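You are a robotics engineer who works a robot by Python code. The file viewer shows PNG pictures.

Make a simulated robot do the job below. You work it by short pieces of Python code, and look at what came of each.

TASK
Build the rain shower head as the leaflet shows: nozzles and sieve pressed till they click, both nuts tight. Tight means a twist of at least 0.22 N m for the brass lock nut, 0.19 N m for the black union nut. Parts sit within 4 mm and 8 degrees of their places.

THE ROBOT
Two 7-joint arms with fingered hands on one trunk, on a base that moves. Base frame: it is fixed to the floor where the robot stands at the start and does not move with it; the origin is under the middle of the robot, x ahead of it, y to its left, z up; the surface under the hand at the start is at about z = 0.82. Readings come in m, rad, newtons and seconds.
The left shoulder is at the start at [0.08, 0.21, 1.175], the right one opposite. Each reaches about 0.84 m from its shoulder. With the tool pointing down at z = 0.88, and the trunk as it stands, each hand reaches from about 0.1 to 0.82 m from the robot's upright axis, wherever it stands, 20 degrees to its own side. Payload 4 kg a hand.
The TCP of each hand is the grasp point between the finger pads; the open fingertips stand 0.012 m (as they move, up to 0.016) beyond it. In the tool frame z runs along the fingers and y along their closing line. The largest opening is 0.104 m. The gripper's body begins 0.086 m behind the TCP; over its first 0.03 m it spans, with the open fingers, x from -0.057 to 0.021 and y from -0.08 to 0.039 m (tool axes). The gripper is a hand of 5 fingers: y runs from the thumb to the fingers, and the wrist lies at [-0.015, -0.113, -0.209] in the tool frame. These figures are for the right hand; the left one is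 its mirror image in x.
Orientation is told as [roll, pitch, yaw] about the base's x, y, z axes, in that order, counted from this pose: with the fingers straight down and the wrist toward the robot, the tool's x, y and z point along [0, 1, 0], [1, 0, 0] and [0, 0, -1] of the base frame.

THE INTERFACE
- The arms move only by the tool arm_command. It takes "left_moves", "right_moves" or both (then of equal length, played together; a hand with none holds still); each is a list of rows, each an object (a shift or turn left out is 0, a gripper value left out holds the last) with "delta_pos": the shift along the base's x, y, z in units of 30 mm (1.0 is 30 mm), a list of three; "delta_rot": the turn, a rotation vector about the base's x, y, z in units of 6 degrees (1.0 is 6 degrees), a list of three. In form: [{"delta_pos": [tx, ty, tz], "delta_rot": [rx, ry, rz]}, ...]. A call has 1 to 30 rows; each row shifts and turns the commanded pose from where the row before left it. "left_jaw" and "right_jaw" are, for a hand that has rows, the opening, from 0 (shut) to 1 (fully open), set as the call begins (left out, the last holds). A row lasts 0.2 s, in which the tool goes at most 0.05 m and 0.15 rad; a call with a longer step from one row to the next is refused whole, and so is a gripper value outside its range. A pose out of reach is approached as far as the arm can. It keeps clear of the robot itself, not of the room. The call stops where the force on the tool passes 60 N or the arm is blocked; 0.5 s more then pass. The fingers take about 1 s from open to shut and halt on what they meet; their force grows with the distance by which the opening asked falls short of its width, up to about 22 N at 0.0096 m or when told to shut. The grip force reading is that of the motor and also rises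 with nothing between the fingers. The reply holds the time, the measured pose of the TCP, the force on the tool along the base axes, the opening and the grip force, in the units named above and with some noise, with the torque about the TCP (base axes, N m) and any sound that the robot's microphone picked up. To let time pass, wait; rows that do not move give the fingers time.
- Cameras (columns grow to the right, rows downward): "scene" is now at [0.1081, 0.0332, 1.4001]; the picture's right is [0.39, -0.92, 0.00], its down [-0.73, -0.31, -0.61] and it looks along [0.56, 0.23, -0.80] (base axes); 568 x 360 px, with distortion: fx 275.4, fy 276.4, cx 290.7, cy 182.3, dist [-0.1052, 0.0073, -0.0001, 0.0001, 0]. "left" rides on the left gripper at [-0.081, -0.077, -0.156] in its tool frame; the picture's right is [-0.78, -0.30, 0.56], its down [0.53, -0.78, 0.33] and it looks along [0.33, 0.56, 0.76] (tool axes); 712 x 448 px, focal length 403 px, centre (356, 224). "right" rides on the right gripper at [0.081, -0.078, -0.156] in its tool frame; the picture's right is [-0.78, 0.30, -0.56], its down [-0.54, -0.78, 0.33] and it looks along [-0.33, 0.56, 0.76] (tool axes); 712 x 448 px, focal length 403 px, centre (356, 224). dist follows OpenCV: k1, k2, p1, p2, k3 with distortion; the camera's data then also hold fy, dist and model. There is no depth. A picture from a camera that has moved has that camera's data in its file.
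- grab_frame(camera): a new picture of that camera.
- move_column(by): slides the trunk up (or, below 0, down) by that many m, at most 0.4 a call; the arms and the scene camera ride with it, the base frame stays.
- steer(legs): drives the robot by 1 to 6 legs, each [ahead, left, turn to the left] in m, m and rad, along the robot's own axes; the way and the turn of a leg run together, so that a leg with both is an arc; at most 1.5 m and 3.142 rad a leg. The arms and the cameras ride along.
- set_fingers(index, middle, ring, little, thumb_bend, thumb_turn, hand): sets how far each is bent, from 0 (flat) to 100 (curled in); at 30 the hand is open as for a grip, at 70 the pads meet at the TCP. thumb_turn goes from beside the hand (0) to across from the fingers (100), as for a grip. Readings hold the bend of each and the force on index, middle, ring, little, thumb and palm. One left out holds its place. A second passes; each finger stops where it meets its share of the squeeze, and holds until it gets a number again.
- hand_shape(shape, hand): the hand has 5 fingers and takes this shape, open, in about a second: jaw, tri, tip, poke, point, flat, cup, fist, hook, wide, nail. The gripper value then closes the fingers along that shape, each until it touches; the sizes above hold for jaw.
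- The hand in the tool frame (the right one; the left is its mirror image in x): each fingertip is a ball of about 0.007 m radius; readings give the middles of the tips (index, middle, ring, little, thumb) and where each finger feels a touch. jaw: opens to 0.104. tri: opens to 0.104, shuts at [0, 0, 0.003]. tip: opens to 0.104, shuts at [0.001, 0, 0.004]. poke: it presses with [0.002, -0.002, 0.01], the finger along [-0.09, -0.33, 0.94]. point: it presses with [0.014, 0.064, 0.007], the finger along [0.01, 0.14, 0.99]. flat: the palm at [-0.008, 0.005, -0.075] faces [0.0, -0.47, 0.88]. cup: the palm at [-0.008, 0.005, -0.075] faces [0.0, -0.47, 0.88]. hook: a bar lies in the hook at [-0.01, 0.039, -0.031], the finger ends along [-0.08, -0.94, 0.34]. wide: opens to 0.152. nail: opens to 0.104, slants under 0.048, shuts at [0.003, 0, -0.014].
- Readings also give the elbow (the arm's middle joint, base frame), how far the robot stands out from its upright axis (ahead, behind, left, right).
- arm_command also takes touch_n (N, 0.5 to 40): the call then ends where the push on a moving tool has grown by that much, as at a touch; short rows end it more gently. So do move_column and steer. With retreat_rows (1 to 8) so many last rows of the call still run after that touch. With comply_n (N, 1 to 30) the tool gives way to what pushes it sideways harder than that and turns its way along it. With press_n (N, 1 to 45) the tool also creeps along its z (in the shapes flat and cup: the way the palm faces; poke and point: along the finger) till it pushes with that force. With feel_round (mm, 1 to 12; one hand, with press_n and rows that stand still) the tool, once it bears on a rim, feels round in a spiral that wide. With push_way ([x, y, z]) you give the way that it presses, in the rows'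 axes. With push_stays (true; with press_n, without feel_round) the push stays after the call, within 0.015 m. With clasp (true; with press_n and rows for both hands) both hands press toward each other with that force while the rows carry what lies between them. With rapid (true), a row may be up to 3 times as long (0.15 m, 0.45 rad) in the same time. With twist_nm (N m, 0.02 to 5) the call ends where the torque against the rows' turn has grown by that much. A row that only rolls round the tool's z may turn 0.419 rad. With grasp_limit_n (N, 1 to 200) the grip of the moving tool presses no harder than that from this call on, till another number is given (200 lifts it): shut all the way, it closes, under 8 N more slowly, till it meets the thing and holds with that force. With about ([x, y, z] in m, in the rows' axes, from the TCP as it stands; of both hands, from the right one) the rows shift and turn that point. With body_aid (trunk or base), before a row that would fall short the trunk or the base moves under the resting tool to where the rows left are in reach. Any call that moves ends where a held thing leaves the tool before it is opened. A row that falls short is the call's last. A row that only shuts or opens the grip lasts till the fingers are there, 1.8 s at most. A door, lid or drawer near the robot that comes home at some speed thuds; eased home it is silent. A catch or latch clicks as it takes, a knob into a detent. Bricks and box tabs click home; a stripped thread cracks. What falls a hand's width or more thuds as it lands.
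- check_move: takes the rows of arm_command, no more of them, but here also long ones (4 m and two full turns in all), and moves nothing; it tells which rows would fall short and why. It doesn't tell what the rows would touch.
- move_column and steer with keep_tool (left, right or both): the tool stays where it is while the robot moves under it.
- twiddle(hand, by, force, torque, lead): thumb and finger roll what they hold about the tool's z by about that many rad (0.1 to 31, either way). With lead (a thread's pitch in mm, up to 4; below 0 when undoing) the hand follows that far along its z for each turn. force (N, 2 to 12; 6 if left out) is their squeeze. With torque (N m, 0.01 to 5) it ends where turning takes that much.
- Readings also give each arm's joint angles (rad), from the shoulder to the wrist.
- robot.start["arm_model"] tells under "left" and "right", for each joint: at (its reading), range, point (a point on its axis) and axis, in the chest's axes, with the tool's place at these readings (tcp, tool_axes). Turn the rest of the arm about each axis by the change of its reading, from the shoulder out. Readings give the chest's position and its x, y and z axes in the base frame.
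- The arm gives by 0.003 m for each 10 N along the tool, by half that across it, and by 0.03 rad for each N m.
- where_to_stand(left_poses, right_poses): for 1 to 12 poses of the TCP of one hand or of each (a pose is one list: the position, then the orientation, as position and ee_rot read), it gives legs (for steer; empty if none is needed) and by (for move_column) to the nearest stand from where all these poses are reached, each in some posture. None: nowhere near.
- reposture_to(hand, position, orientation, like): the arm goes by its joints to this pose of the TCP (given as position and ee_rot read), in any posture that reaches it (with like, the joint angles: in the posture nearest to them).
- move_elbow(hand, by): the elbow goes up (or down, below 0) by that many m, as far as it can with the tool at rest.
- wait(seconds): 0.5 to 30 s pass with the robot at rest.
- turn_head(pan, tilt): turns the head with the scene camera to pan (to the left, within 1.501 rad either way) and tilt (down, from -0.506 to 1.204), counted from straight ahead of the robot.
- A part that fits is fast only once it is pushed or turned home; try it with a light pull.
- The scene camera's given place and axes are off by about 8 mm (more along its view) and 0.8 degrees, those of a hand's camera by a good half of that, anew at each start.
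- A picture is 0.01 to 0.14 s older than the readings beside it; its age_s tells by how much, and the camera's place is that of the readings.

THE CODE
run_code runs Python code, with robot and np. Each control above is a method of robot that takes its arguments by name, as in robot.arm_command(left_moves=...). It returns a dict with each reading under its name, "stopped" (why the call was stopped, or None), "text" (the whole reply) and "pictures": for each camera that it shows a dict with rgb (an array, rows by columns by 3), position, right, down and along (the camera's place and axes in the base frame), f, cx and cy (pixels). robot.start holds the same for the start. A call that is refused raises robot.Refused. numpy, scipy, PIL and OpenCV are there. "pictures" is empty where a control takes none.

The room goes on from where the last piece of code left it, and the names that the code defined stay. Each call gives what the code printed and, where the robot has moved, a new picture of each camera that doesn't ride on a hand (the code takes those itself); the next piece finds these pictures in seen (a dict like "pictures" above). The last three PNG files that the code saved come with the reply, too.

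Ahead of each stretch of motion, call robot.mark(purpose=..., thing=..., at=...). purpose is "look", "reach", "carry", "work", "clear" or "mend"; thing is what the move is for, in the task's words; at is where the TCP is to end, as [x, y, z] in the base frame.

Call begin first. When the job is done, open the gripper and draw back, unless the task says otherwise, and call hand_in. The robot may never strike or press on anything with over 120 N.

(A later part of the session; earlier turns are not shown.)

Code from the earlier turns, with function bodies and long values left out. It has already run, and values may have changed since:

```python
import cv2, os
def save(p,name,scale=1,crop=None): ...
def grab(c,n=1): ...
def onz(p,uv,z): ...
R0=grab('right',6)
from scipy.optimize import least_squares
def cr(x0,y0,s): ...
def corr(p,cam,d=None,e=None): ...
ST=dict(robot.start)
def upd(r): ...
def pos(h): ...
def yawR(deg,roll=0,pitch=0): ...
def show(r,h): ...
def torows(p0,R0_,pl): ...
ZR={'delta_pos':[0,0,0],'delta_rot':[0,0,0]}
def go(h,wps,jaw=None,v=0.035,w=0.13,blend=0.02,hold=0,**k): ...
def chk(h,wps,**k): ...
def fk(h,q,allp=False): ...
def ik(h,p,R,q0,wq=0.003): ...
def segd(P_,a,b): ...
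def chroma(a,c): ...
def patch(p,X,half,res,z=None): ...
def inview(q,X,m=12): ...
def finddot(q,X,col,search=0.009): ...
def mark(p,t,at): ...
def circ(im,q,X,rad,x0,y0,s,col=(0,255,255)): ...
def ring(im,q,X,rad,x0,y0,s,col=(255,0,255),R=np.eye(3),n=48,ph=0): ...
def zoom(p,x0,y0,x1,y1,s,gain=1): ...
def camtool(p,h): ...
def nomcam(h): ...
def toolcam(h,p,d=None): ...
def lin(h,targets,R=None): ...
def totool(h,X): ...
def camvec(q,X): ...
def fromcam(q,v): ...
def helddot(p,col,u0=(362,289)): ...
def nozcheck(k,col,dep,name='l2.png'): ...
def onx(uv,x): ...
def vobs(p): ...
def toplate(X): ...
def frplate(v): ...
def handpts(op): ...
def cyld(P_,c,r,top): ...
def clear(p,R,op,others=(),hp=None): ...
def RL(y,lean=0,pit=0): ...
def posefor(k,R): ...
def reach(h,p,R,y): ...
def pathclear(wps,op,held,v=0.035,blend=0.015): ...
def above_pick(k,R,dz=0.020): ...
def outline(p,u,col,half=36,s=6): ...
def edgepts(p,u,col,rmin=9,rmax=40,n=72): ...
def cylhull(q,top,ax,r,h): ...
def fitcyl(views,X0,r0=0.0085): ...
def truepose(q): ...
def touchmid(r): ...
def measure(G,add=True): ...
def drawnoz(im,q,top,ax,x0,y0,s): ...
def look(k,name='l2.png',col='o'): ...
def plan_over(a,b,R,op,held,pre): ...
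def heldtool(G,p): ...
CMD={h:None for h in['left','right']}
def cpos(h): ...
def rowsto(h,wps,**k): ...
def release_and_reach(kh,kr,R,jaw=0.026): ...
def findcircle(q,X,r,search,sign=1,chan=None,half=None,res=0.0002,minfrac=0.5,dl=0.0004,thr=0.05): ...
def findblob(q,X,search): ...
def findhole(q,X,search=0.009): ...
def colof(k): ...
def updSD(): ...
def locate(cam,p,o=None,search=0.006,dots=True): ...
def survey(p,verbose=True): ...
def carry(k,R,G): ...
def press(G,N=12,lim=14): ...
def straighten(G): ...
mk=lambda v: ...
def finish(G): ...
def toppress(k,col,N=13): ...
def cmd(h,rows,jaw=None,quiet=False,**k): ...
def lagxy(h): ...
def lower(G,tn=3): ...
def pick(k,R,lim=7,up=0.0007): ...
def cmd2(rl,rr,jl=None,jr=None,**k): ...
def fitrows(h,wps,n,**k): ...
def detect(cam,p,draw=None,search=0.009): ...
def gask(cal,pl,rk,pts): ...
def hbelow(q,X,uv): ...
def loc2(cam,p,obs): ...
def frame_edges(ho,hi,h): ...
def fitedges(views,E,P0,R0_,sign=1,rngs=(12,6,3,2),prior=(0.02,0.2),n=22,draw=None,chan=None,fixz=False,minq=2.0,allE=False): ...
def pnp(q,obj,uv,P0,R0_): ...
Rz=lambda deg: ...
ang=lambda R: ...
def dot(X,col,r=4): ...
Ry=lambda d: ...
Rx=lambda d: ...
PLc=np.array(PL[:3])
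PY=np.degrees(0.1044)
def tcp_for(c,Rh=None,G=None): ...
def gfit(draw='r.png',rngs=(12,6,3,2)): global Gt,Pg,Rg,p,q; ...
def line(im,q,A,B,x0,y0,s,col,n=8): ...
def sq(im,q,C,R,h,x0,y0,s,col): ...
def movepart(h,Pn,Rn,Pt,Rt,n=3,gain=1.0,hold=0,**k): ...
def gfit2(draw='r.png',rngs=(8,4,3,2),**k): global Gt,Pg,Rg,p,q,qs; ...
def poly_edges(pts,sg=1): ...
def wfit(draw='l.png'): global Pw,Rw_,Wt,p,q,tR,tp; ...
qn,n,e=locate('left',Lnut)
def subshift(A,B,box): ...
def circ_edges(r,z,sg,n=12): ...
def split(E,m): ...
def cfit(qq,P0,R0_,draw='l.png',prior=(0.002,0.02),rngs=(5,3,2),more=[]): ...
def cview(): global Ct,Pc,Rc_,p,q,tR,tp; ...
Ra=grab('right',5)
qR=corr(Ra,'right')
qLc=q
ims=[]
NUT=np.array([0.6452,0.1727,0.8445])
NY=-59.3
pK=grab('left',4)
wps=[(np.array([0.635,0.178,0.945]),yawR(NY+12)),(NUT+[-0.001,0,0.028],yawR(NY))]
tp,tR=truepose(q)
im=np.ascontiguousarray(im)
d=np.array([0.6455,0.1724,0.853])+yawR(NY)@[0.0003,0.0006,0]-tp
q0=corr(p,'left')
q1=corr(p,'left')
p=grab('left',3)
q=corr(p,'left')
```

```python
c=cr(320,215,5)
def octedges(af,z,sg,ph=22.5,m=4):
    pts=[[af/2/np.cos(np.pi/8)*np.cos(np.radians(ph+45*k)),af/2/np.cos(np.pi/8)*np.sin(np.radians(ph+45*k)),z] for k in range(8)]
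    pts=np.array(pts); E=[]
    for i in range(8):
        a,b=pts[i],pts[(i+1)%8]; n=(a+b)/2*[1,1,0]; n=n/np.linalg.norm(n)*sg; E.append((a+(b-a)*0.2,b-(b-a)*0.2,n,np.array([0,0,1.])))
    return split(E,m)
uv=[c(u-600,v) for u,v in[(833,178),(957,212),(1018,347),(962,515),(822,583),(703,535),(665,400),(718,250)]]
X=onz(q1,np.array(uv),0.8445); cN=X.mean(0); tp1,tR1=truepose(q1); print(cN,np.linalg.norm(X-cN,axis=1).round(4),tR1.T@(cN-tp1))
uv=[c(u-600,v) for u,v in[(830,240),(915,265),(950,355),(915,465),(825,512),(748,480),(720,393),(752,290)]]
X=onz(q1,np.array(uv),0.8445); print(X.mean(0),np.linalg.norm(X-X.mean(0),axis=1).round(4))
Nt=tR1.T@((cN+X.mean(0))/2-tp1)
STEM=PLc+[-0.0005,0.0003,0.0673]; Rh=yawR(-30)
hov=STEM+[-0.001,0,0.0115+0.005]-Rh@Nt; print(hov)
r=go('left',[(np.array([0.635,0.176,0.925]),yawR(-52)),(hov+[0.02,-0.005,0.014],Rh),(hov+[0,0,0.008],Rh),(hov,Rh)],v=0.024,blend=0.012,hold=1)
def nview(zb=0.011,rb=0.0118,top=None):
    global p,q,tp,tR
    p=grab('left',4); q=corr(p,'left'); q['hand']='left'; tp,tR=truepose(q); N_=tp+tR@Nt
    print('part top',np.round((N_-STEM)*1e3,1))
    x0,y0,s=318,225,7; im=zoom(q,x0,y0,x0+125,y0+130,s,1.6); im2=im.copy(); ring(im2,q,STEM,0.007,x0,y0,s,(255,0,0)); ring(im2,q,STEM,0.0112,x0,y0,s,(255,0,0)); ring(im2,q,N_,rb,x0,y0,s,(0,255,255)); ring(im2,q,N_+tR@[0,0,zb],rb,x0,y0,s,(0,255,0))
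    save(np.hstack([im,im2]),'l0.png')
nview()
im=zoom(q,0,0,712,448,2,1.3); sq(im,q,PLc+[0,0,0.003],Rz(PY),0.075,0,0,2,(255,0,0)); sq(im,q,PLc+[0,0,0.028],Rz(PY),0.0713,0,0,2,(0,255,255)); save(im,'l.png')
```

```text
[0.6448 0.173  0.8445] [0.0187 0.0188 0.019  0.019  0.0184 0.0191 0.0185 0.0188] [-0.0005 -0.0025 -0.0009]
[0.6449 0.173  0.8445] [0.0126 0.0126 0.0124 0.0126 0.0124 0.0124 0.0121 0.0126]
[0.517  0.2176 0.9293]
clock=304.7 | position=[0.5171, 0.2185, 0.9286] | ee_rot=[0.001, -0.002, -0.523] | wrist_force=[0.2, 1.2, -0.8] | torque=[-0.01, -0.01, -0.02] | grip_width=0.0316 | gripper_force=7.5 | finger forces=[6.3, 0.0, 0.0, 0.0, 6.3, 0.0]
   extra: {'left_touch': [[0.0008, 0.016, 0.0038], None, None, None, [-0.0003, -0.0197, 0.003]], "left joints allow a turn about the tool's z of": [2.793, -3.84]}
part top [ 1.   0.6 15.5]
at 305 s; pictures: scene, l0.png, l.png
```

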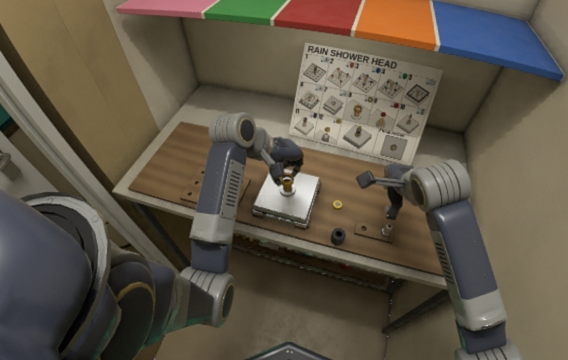

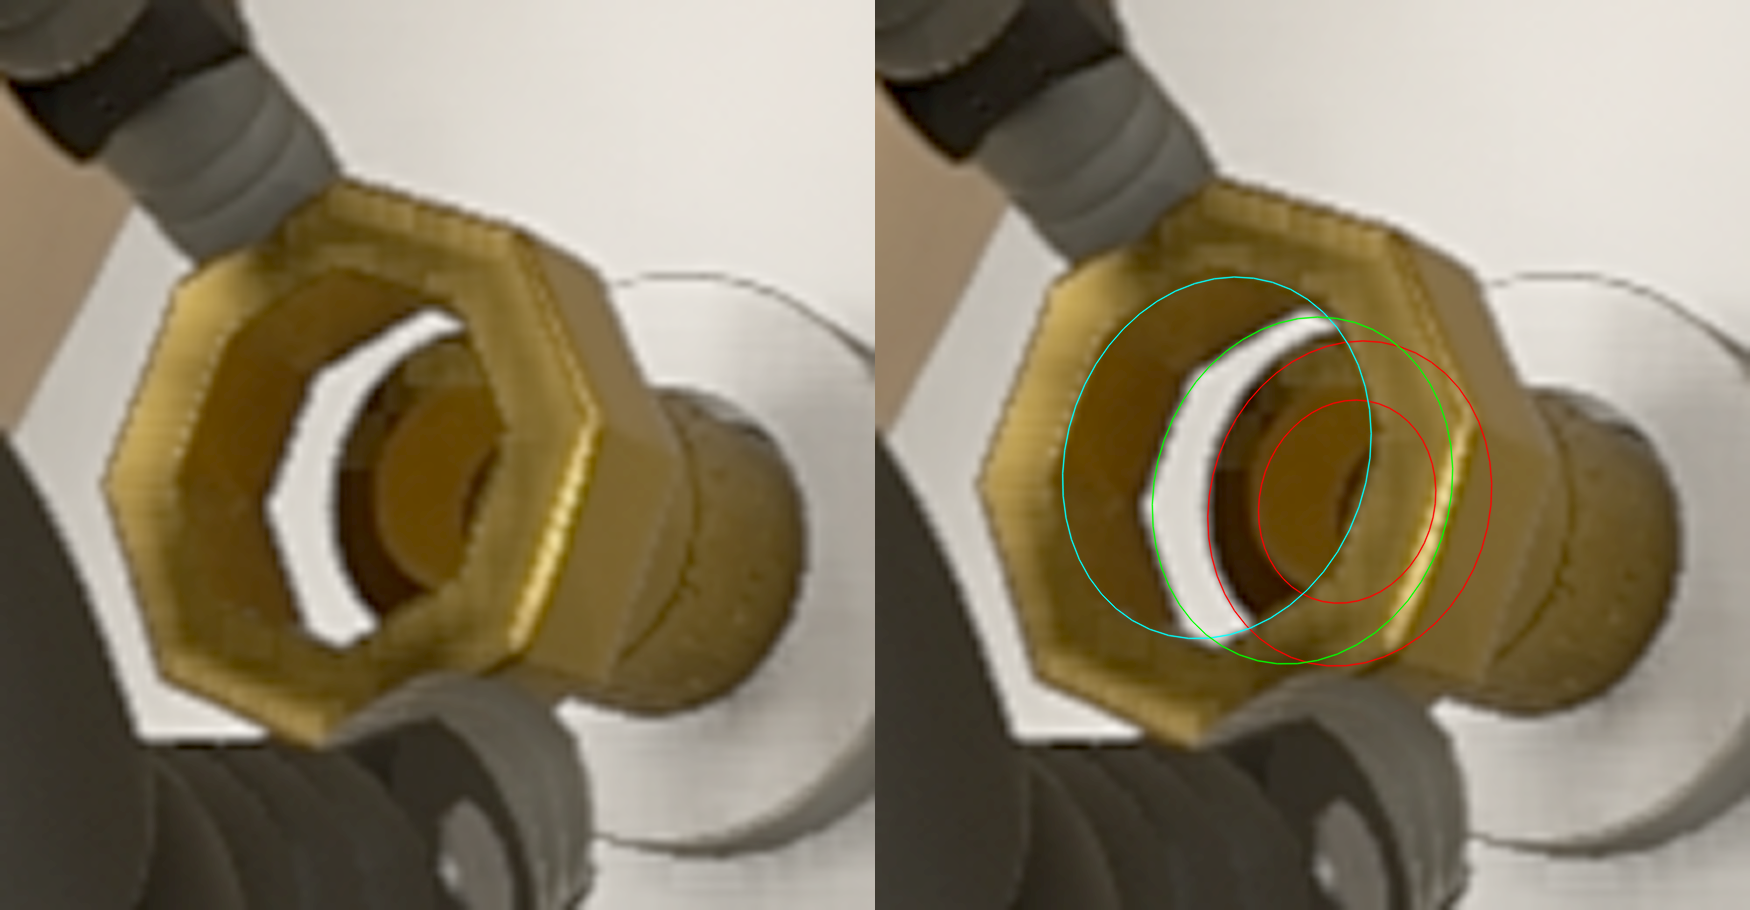

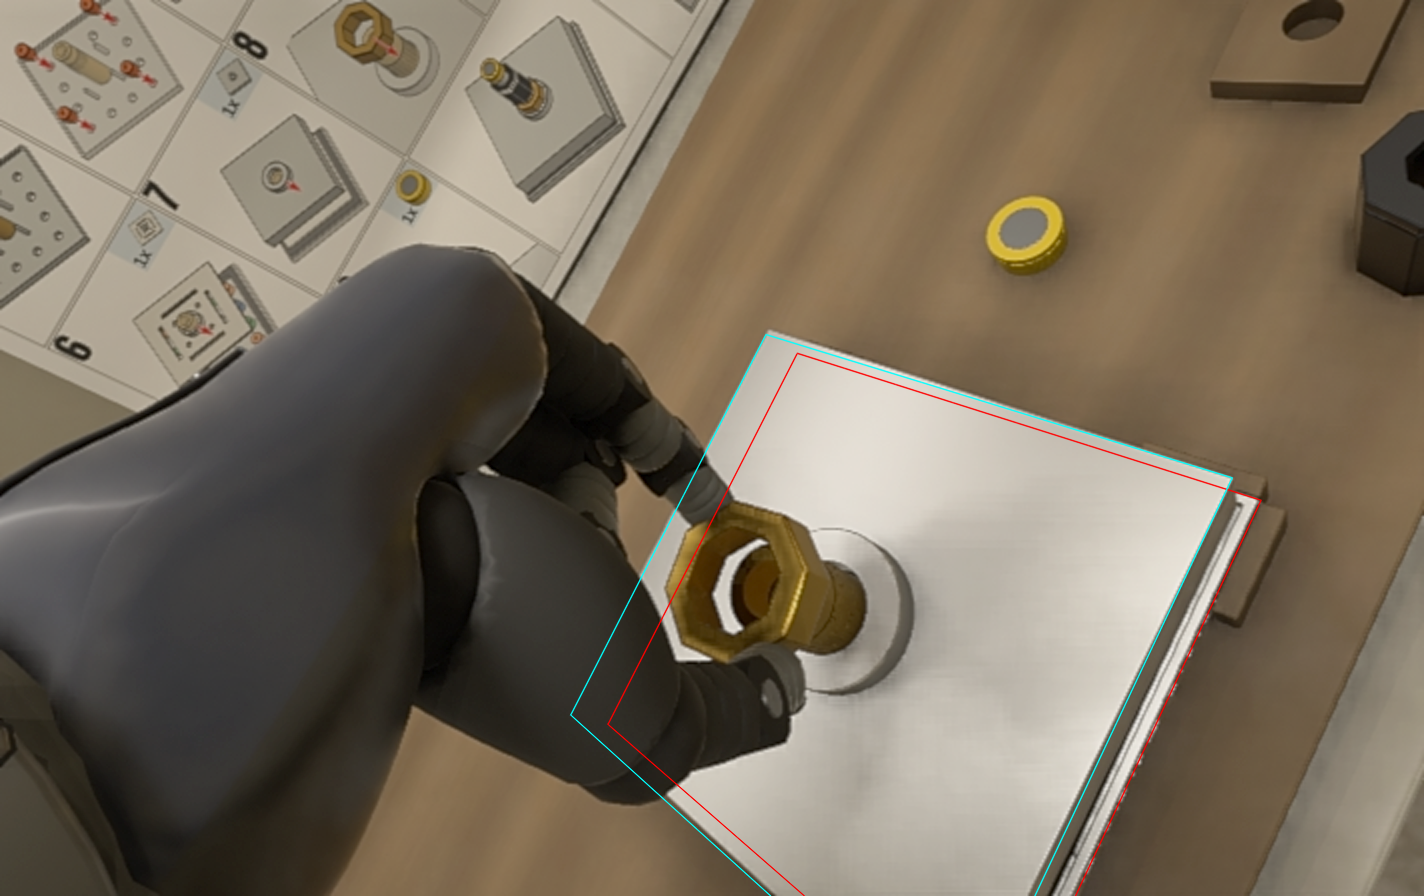

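```python
r=cmd('left',[mk([-0.00025,-0.0005,-0.0012])]*2+[mk([0,0,-0.0016])]*4+[mk([0,0,-0.0022])]*8,touch_n=2.5)
nview()
```

```text
clock=307.9 | position=[0.5161, 0.2167, 0.9021] | ee_rot=[-0.001, -0.002, -0.518] | wrist_force=[0.9, -0.2, 0.7] | torque=[-0.01, -0.02, 0.02] | grip_width=0.0315 | gripper_force=6.9 | finger forces=[6.5, 0.1, 0.0, 0.0, 6.3, 0.1]
   extra: {'left_touch': [[0.0, 0.0159, 0.0043], None, None, None, [-0.0001, -0.0197, 0.0032]], "left joints allow a turn about the tool's z of": [2.793, -3.665]}
part top [  0.1  -2.3 -10.3]
at 308 s; pictures: scene, l0.png
```

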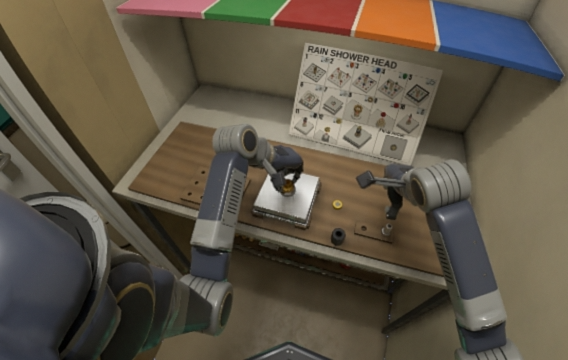

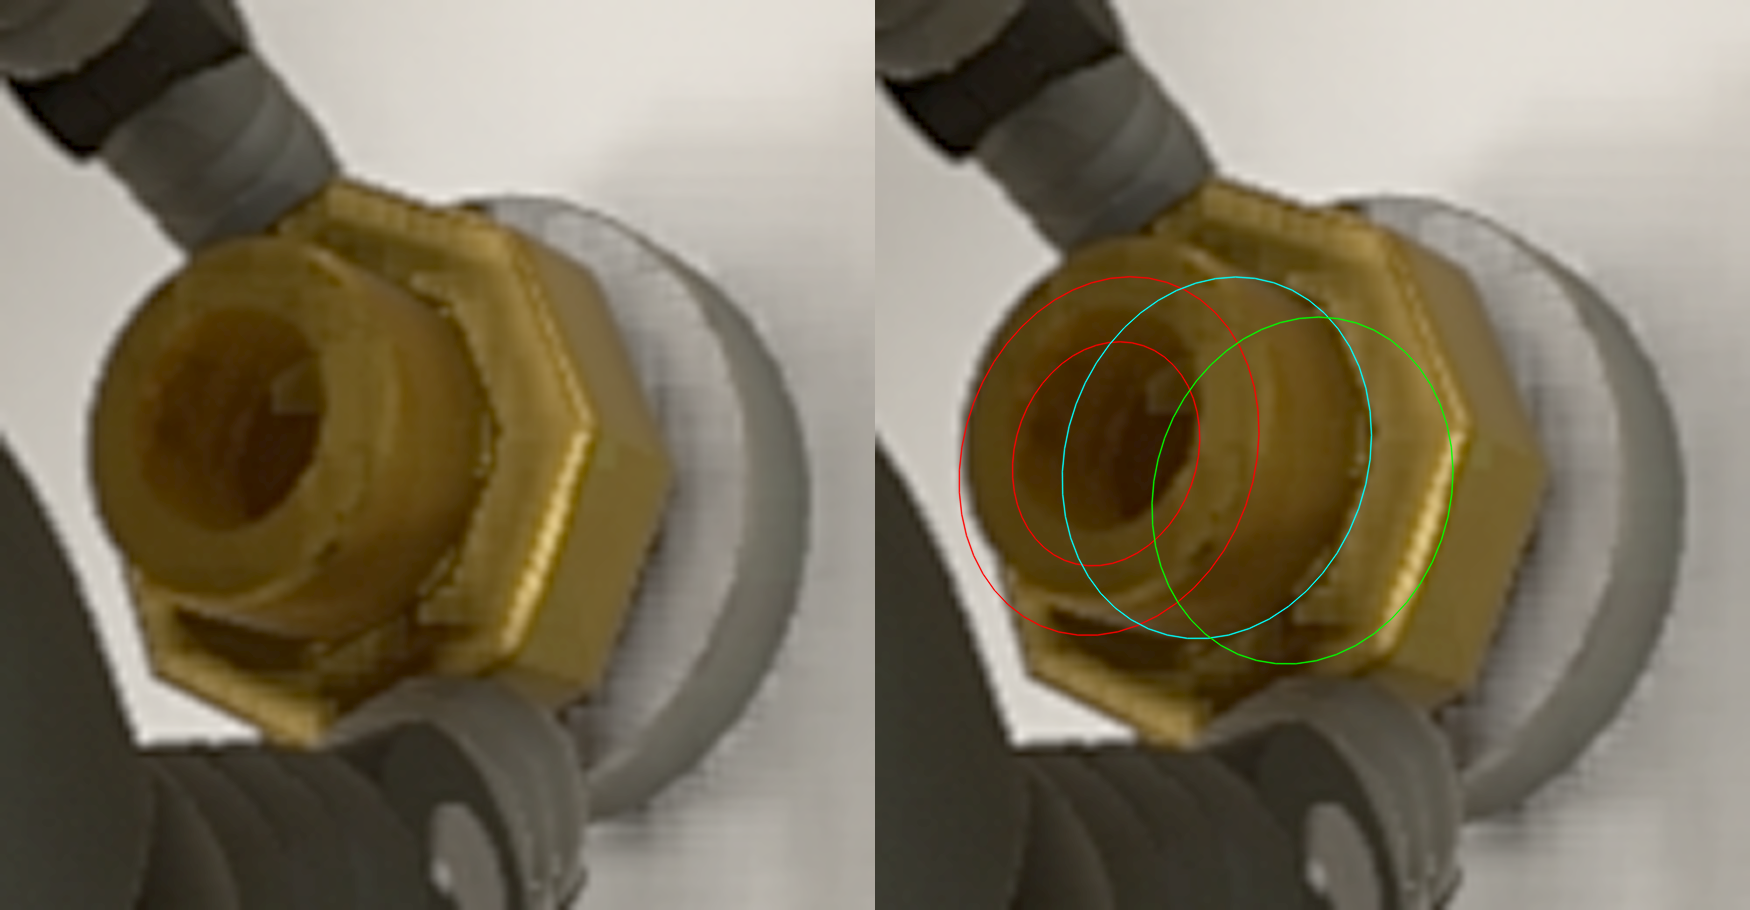

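```python
r=cmd('left',[mk([0,0.0004,-0.0016])]*2+[mk([0,0,-0.0016])]*6,touch_n=3)
nview()
```

```text
clock=309.1 | position=[0.5161, 0.2167, 0.9019] | ee_rot=[-0.001, -0.002, -0.518] | wrist_force=[0.4, -0.2, -0.3] | torque=[-0.01, 0.0, 0.0] | grip_width=0.0315 | gripper_force=7.2 | finger forces=[6.8, 0.0, 0.1, 0.0, 6.4, 0.1]
   STOP: stopped in row 4 (left hand): the force on the tool changed by as much as was asked; the commanded pose now lies on the row's line, as far along as the tool got
   extra: {'left_touch': [[0.0001, 0.0164, 0.0041], None, None, None, [0.0003, -0.0198, 0.0027]], "left joints allow a turn about the tool's z of": [2.793, -3.665], 'stopped in row 4 (left hand)': "the force on the tool changed by as much as was asked; the commanded pose now lies on the row's line, as far along as the tool got"}
part top [  0.1  -2.3 -10.6]
at 309 s; pictures: scene, l0.png
```

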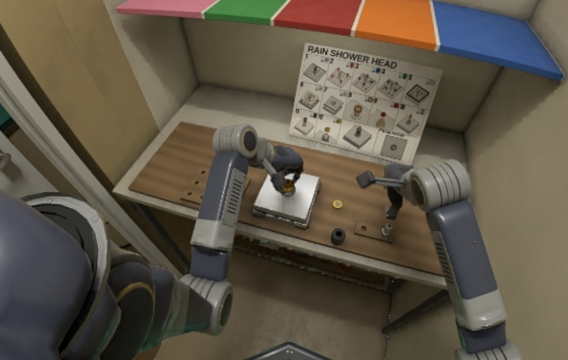

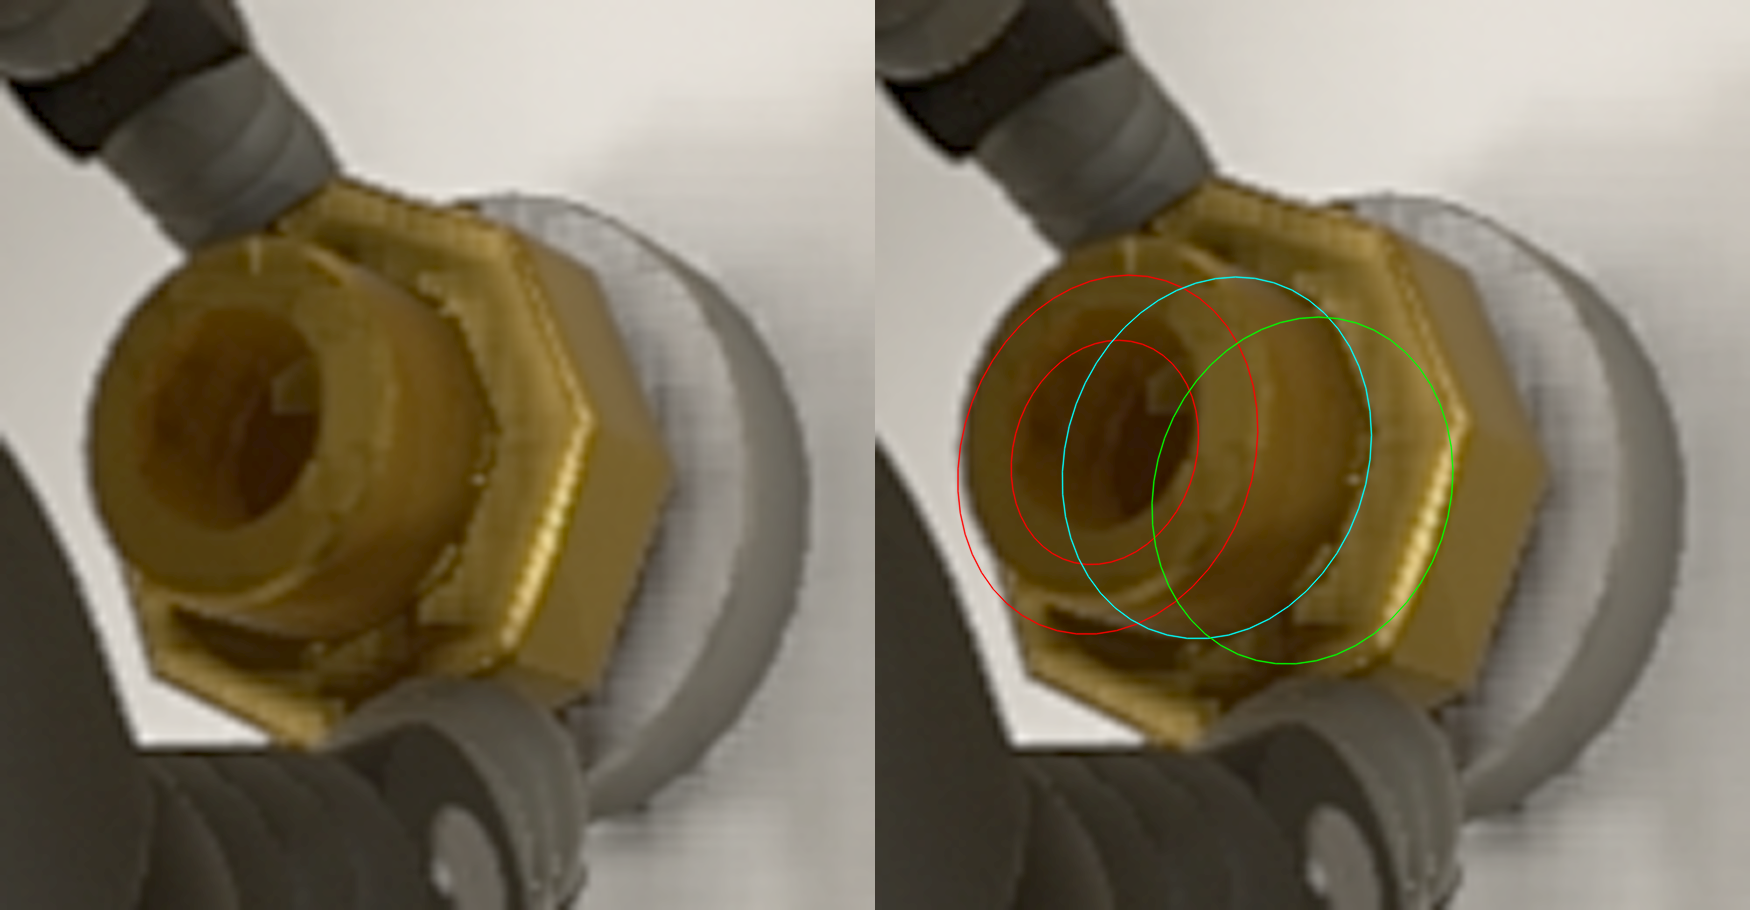

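```python
mark('work','brass lock nut',pos('left')-[0,0,0.008])
qN0=q
r=upd(robot.twiddle(hand='left',by=6.3,force=6,torque=0.15,lead=2.0)); CMD['left']=None
print(r['text'][:1500])
nview()
```

```text
clock: 333.5
left_position: [0.5166, 0.2172, 0.9013]
left_ee_rot: [-0.001, -0.001, -0.518]
left_wrist_force: [0.3, -0.7, -0.4]
left_torque: [0.0, 0.0, -0.01]
left_grip_width: 0.0421
left_gripper_force: 0.0
left_shape: tip
left_bend: [55.0, 96.0, 97.0, 98.0, 51.0, 100.0]
left_finger forces: [0.2, 0.0, 0.0, 0.0, 0.0, 0.1]
left_fingertips: [[-0.0016, 0.0261, 0.0035], [0.0086, -0.0024, -0.0514], [0.0242, -0.0063, -0.0574], [0.0376, -0.0056, -0.0648], [0.0018, -0.0295, 0.0017]]
left_joint angles: [0.208, 0.326, 0.012, 1.607, 0.417, -1.435, -0.688]
left_elbow: [0.1571, 0.225, 0.9851]
right_position: [0.5202, -0.0281, 0.9601]
right_ee_rot: [-0.008, -0.002, 0.255]
right_wrist_force: [0.4, 1.0, 0.1]
right_torque: [-0.01, -0.04, 0.01]
right_grip_width: 0.0503
right_gripper_force: 0.1
right_shape: nail
right_bend: [58.0, 93.0, 95.0, 96.0, 38.0, 100.0]
right_finger forces: [0.0, 0.0, 0.0, 0.1, 0.1, 0.0]
right_fingertips: [[0.0012, 0.0314, -0.0116], [-0.0084, -0.0039, -0.0472], [-0.0253, -0.0073, -0.0563], [-0.036, -0.0084, -0.0618], [0.0013, -0.0331, -0.0129]]
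right_joint angles: [0.159, 0.564, -0.754, 1.663, 0.147, -1.468, 0.405]
right_elbow: [0.2232, -0.2477, 1.0134]
trunk travel left (down, up): [-0.651, 0.189]
robot x, y, heading: [-0.0004, -0.0021, -0.0]
stands out: [0.587, 0.27, 0.338, 0.312]
chest position: [0.0023, 0.0017, 1.2741]
chest axes: [[1.0, 0.0, -0.0025], [0.0, 1.0, -0.0004], [0.0025, 0.0004, 1.0]]
head pan, tilt: [0.398, 0.916]
fingers rolled: 6.283
strokes: 12
part top [  1.2  -0.1 -14.7]
at 334 s; pictures: scene, l0.png
```

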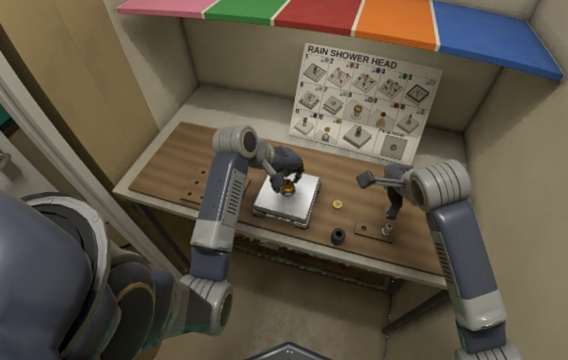

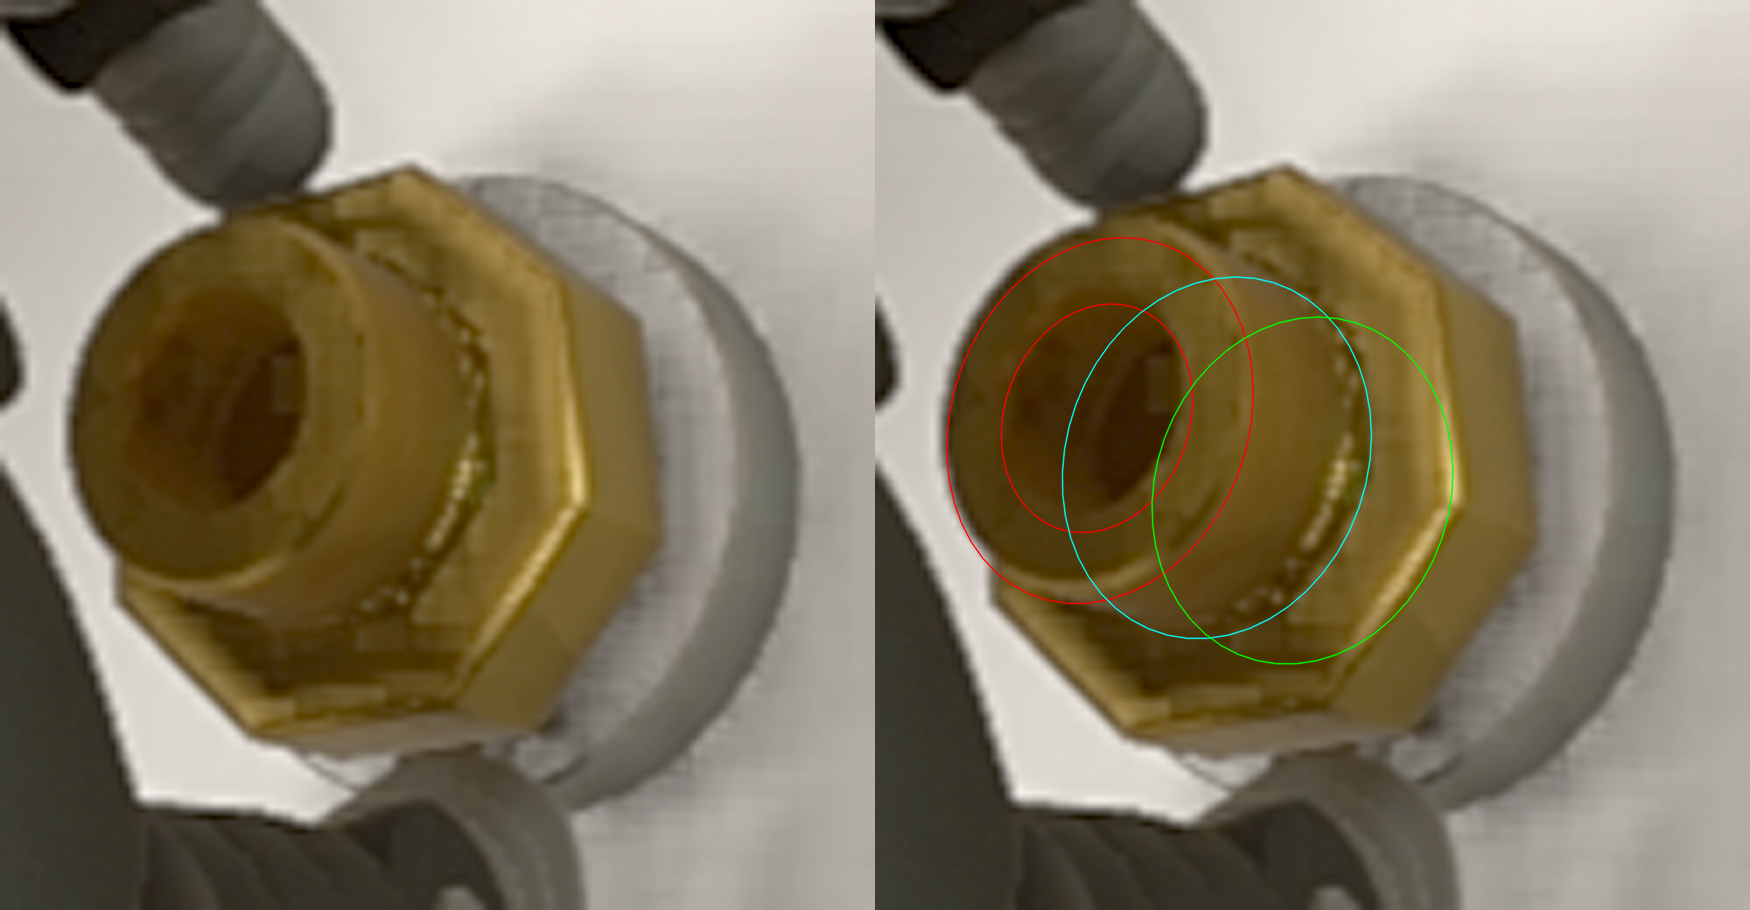

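```python
r=upd(robot.twiddle(hand='left',by=13.0,force=6,torque=0.12,lead=3.0)); CMD['left']=None
print({k:v for k,v in r.items() if k in('clock','stopped','heard','fingers rolled','strokes','left_position','left_ee_rot','left_torque','left_wrist_force','left_grip_width','left_fingertips')}); print(r['text'][-400:])
nview()
```

```text
{'stopped': 'the twist at the wrist rose to the torque asked for', 'clock': 367.7, 'left_position': [0.5165, 0.2172, 0.8961], 'left_ee_rot': [-0.001, -0.002, -0.518], 'left_wrist_force': [0.5, -0.1, 0.6], 'left_torque': [0.0, 0.01, 0.0], 'left_grip_width': 0.0421, 'left_fingertips': [[-0.0062, 0.0271, 0.0041], [0.0086, -0.0027, -0.0474], [0.0251, -0.0062, -0.0546], [0.0365, -0.0074, -0.0615], [0.0071, -0.0307, 0.0029]], 'fingers rolled': 9.687, 'strokes': 16}
.2232, -0.2477, 1.0134]
trunk travel left (down, up): [-0.651, 0.189]
robot x, y, heading: [-0.0004, -0.0021, -0.0]
stands out: [0.587, 0.27, 0.338, 0.312]
chest position: [0.0022, 0.0016, 1.2741]
chest axes: [[1.0, 0.0, -0.0024], [0.0, 1.0, -0.0003], [0.0024, 0.0003, 1.0]]
head pan, tilt: [0.398, 0.916]
fingers rolled: 9.687
strokes: 16
stopped: the twist at the wrist rose to the torque asked for
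part top [  0.1  -1.2 -17.3]
at 368 s; pictures: scene, l0.png
```

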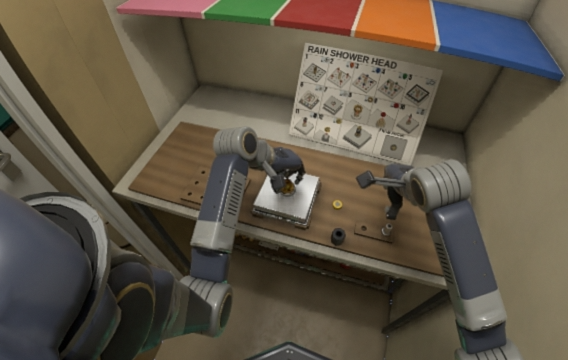

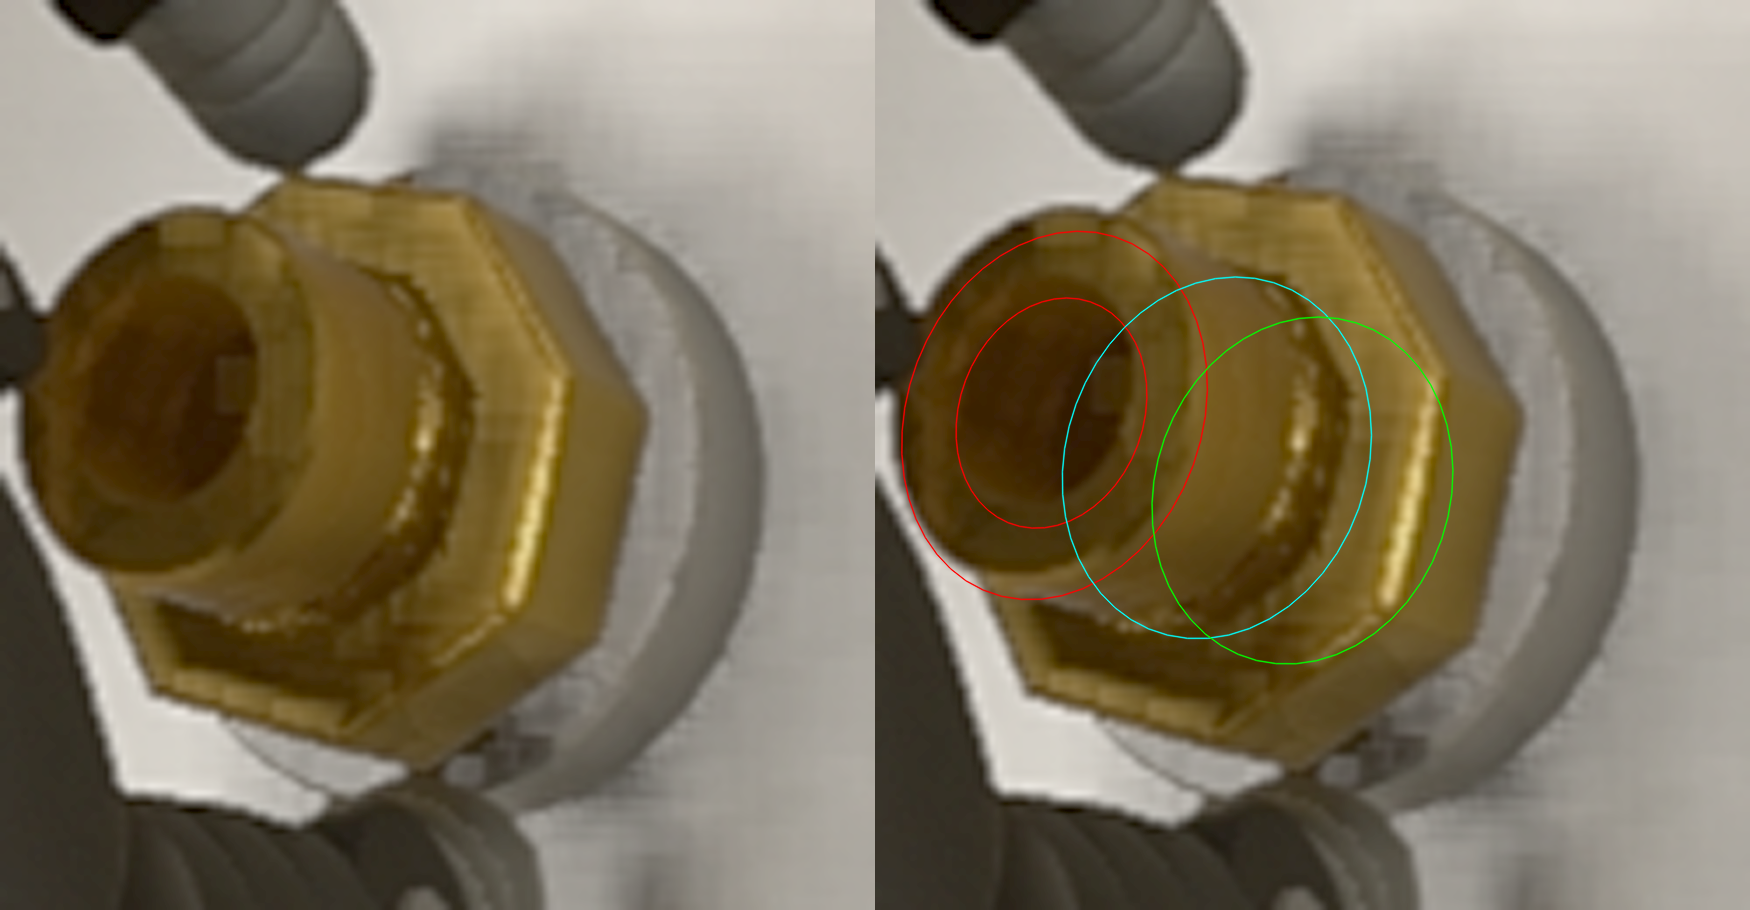

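```python
c=cr(318,225,7)
def axis_z(q,uvs,A,r):
    """height at which the points uvs lie on a circle of radius r round the vertical axis through A"""
    f=lambda z:np.linalg.norm((onz(q,np.array(uvs),z[0])-A)[:,:2],axis=1)-r
    s=least_squares(f,[A[2]-0.02],x_scale=1e-3); return round((s.x[0]-PLc[2])*1e3,1),np.round(s.fun*1e3,1)
def circfit(q,uvs,z):
    X=onz(q,np.array(uvs),z); s=least_squares(lambda e:np.linalg.norm(X[:,:2]-e[:2],axis=1)-e[2],[*X.mean(0)[:2],0.01],x_scale=1e-3); return np.array([s.x[0],s.x[1],z]),s.x[2]
A,rr=circfit(q,[c(*u) for u in[(195,277),(255,370),(225,465),(155,503),(78,430),(105,320)]],PLc[2]+0.0673); print(toplate(A),rr)
print('nut top',axis_z(q,[c(*u) for u in[(292,175),(467,197),(572,378),(520,610),(335,740),(153,690)]],A,0.0189))
print('nut bottom',axis_z(q,[c(*u) for u in[(548,243),(650,415),(598,640),(425,770)]],A,0.0192))
print('hub top',axis_z(q,[c(*u) for u in[(690,370),(698,470),(675,590),(620,680),(270,775),(235,735)]],A,0.0218))
print('hub base',axis_z(q,[c(*u) for u in[(740,350),(765,480),(735,620),(650,740)]],A,0.022))
sc=grab('scene',6); save(zoom(sc,262,165,322,225,16,1.3),'s.png')
Ra=grab('right',5); save(zoom(Ra,0,0,200,220,5,1.5),'r.png')
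```

```text
[ 0.001  -0.0005  0.0673] 0.0068217110728390085
nut top (np.float64(50.5), array([ 0.2,  0.1,  0.1,  0.2, -0.1,  0.2]))
nut bottom (np.float64(40.0), array([-0.2, -0. , -0.1,  0.3]))
hub top (np.float64(38.7), array([ 0.2, -0.1, -0.1, -0.5, -0.1, -0.7]))
hub base (np.float64(29.6), array([ 0.6,  0.3, -0.1, -0.6]))
at 368 s; pictures: s.png, r.png
```

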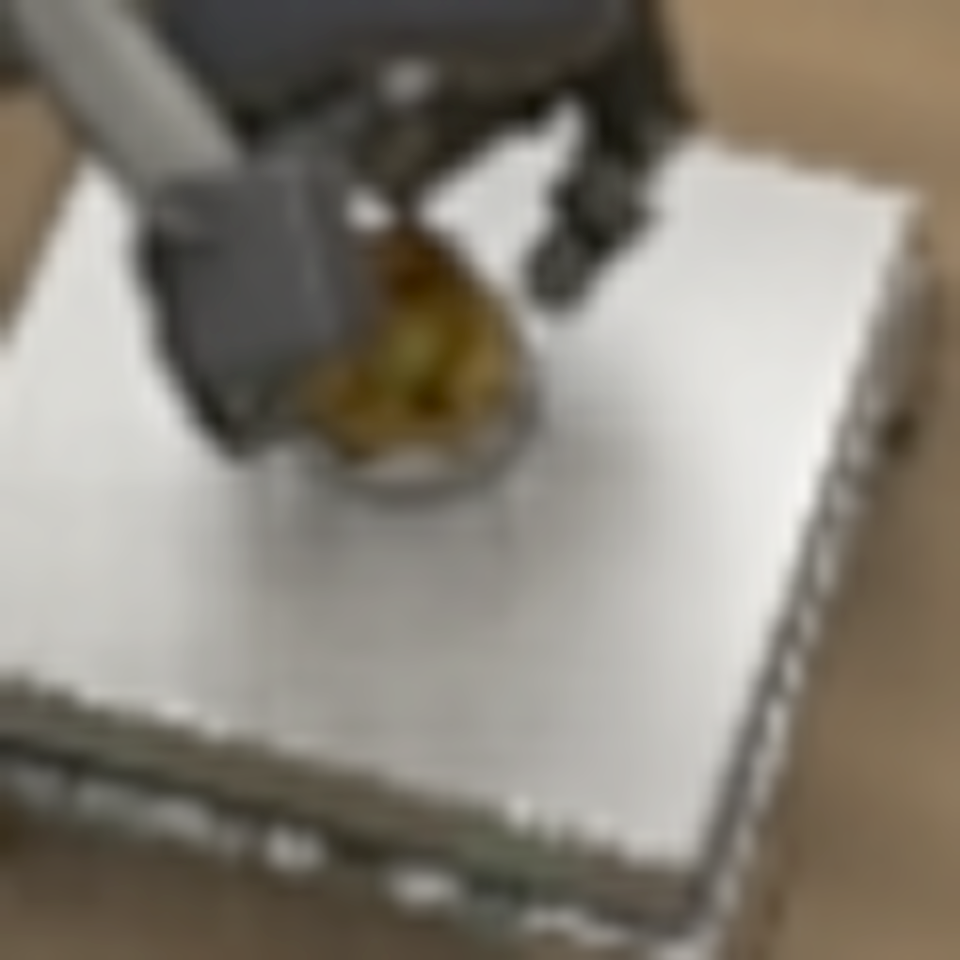

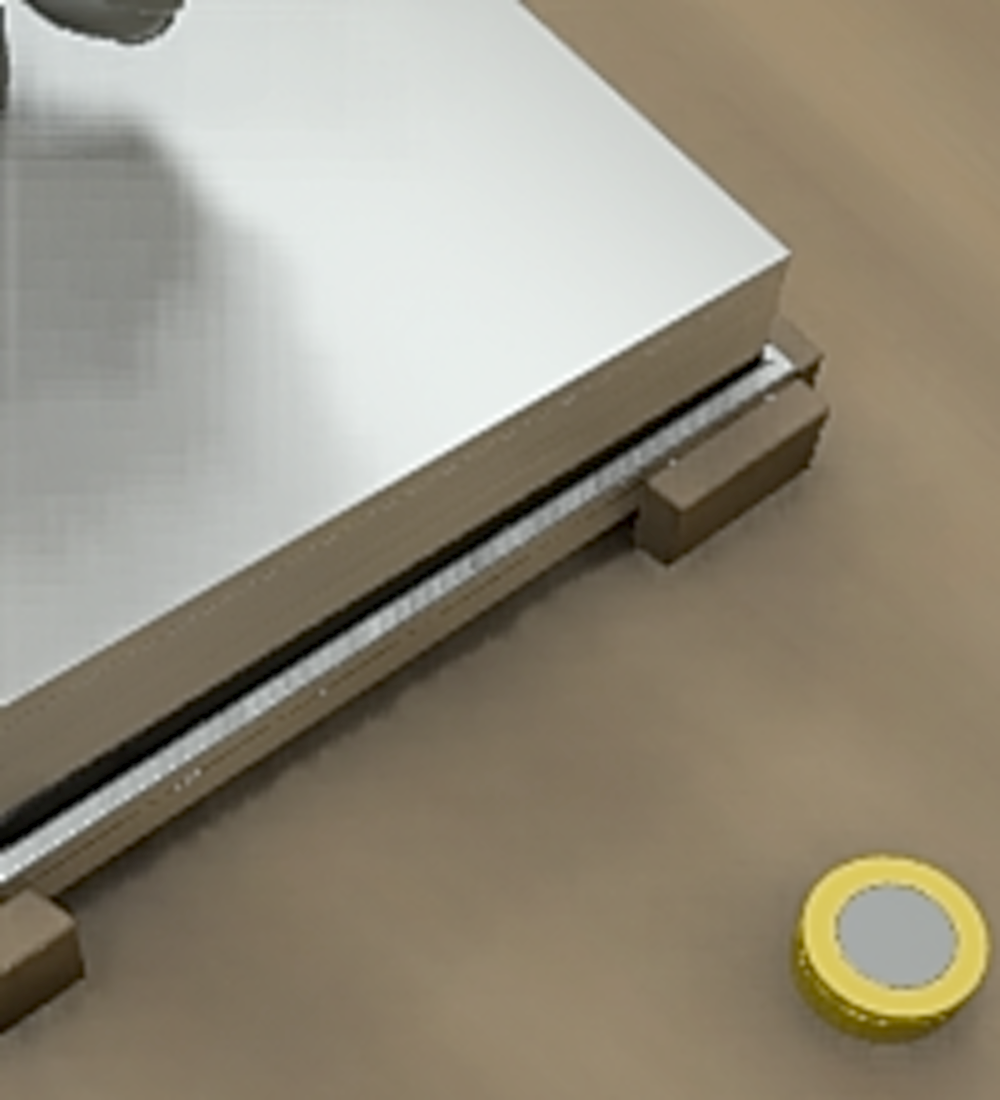

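```python
X=onz(q,np.array([c(*u) for u in[(292,175),(467,197),(572,378),(520,610),(335,740),(153,690)]]),PLc[2]+0.0505)-A
an=np.degrees(np.arctan2(X[:,1],X[:,0])); ph=np.degrees(np.angle(np.exp(1j*np.radians(an*8)).mean()))/8; print(an,ph)
cand=ph+22.5+45*np.arange(-4,4); cur=np.degrees(ST['left_ee_rot'][2]); yn=cand[np.argmin(np.abs(cand-cur-8))]; print(cur,yn)
tgt=np.array([A[0],A[1],0])+yawR(yn)@[0,0.001,0]; d=tgt-tp; d[2]=0.0015; print(d)
rz=(yn-cur)/6
r=cmd('left',[{'delta_pos':list(d/0.03/3),'delta_rot':[0,0,rz/3]}]*3,jaw=0.047)
r=cmd('left',[ZR]*4,jaw=0.0,grasp_limit_n=16)
print(ST['left_fingertips'])
nview()
```

```text
[ -45.6102  -89.2102 -135.4477  179.975   133.8516   88.5723] -0.47871986303793534
-29.679213787776643 -22.978719863037934
[-0.      0.0009  0.0015]
clock=368.8 | position=[0.5165, 0.2175, 0.8964] | ee_rot=[-0.005, 0.001, -0.401] | wrist_force=[0.9, -0.4, -0.2] | torque=[0.0, 0.04, 0.02] | grip_width=0.0457 | gripper_force=0.1 | finger forces=[0.0, 0.0, 0.1, 0.0, 0.0, 0.0]
   extra: {"left joints allow a turn about the tool's z of": [2.793, -3.665]}
clock=370.7 | position=[0.5166, 0.2173, 0.8967] | ee_rot=[-0.004, 0.001, -0.402] | wrist_force=[0.0, -0.7, -0.6] | torque=[-0.01, 0.01, -0.03] | grip_width=0.0305 | gripper_force=16.4 | finger forces=[14.0, 0.0, 0.1, 0.1, 14.2, 0.0]
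   extra: {'left_mean force': [-0.27, 0.08, -0.1], 'left_touch': [[-0.0002, 0.0169, 0.0038], None, None, None, [0.0002, -0.019, 0.0028]], 'right_mean force': [-0.06, 0.15, -0.12], "left joints allow a turn about the tool's z of": [2.793, -3.665]}
[[0.0002, 0.021, 0.0048], [0.008, -0.0046, -0.0565], [0.0254, -0.0053, -0.0639], [0.0359, -0.0069, -0.0691], [0.0002, -0.0236, 0.0023]]
part top [  0.1  -0.8 -16.1]
at 371 s; pictures: scene, l0.png
```

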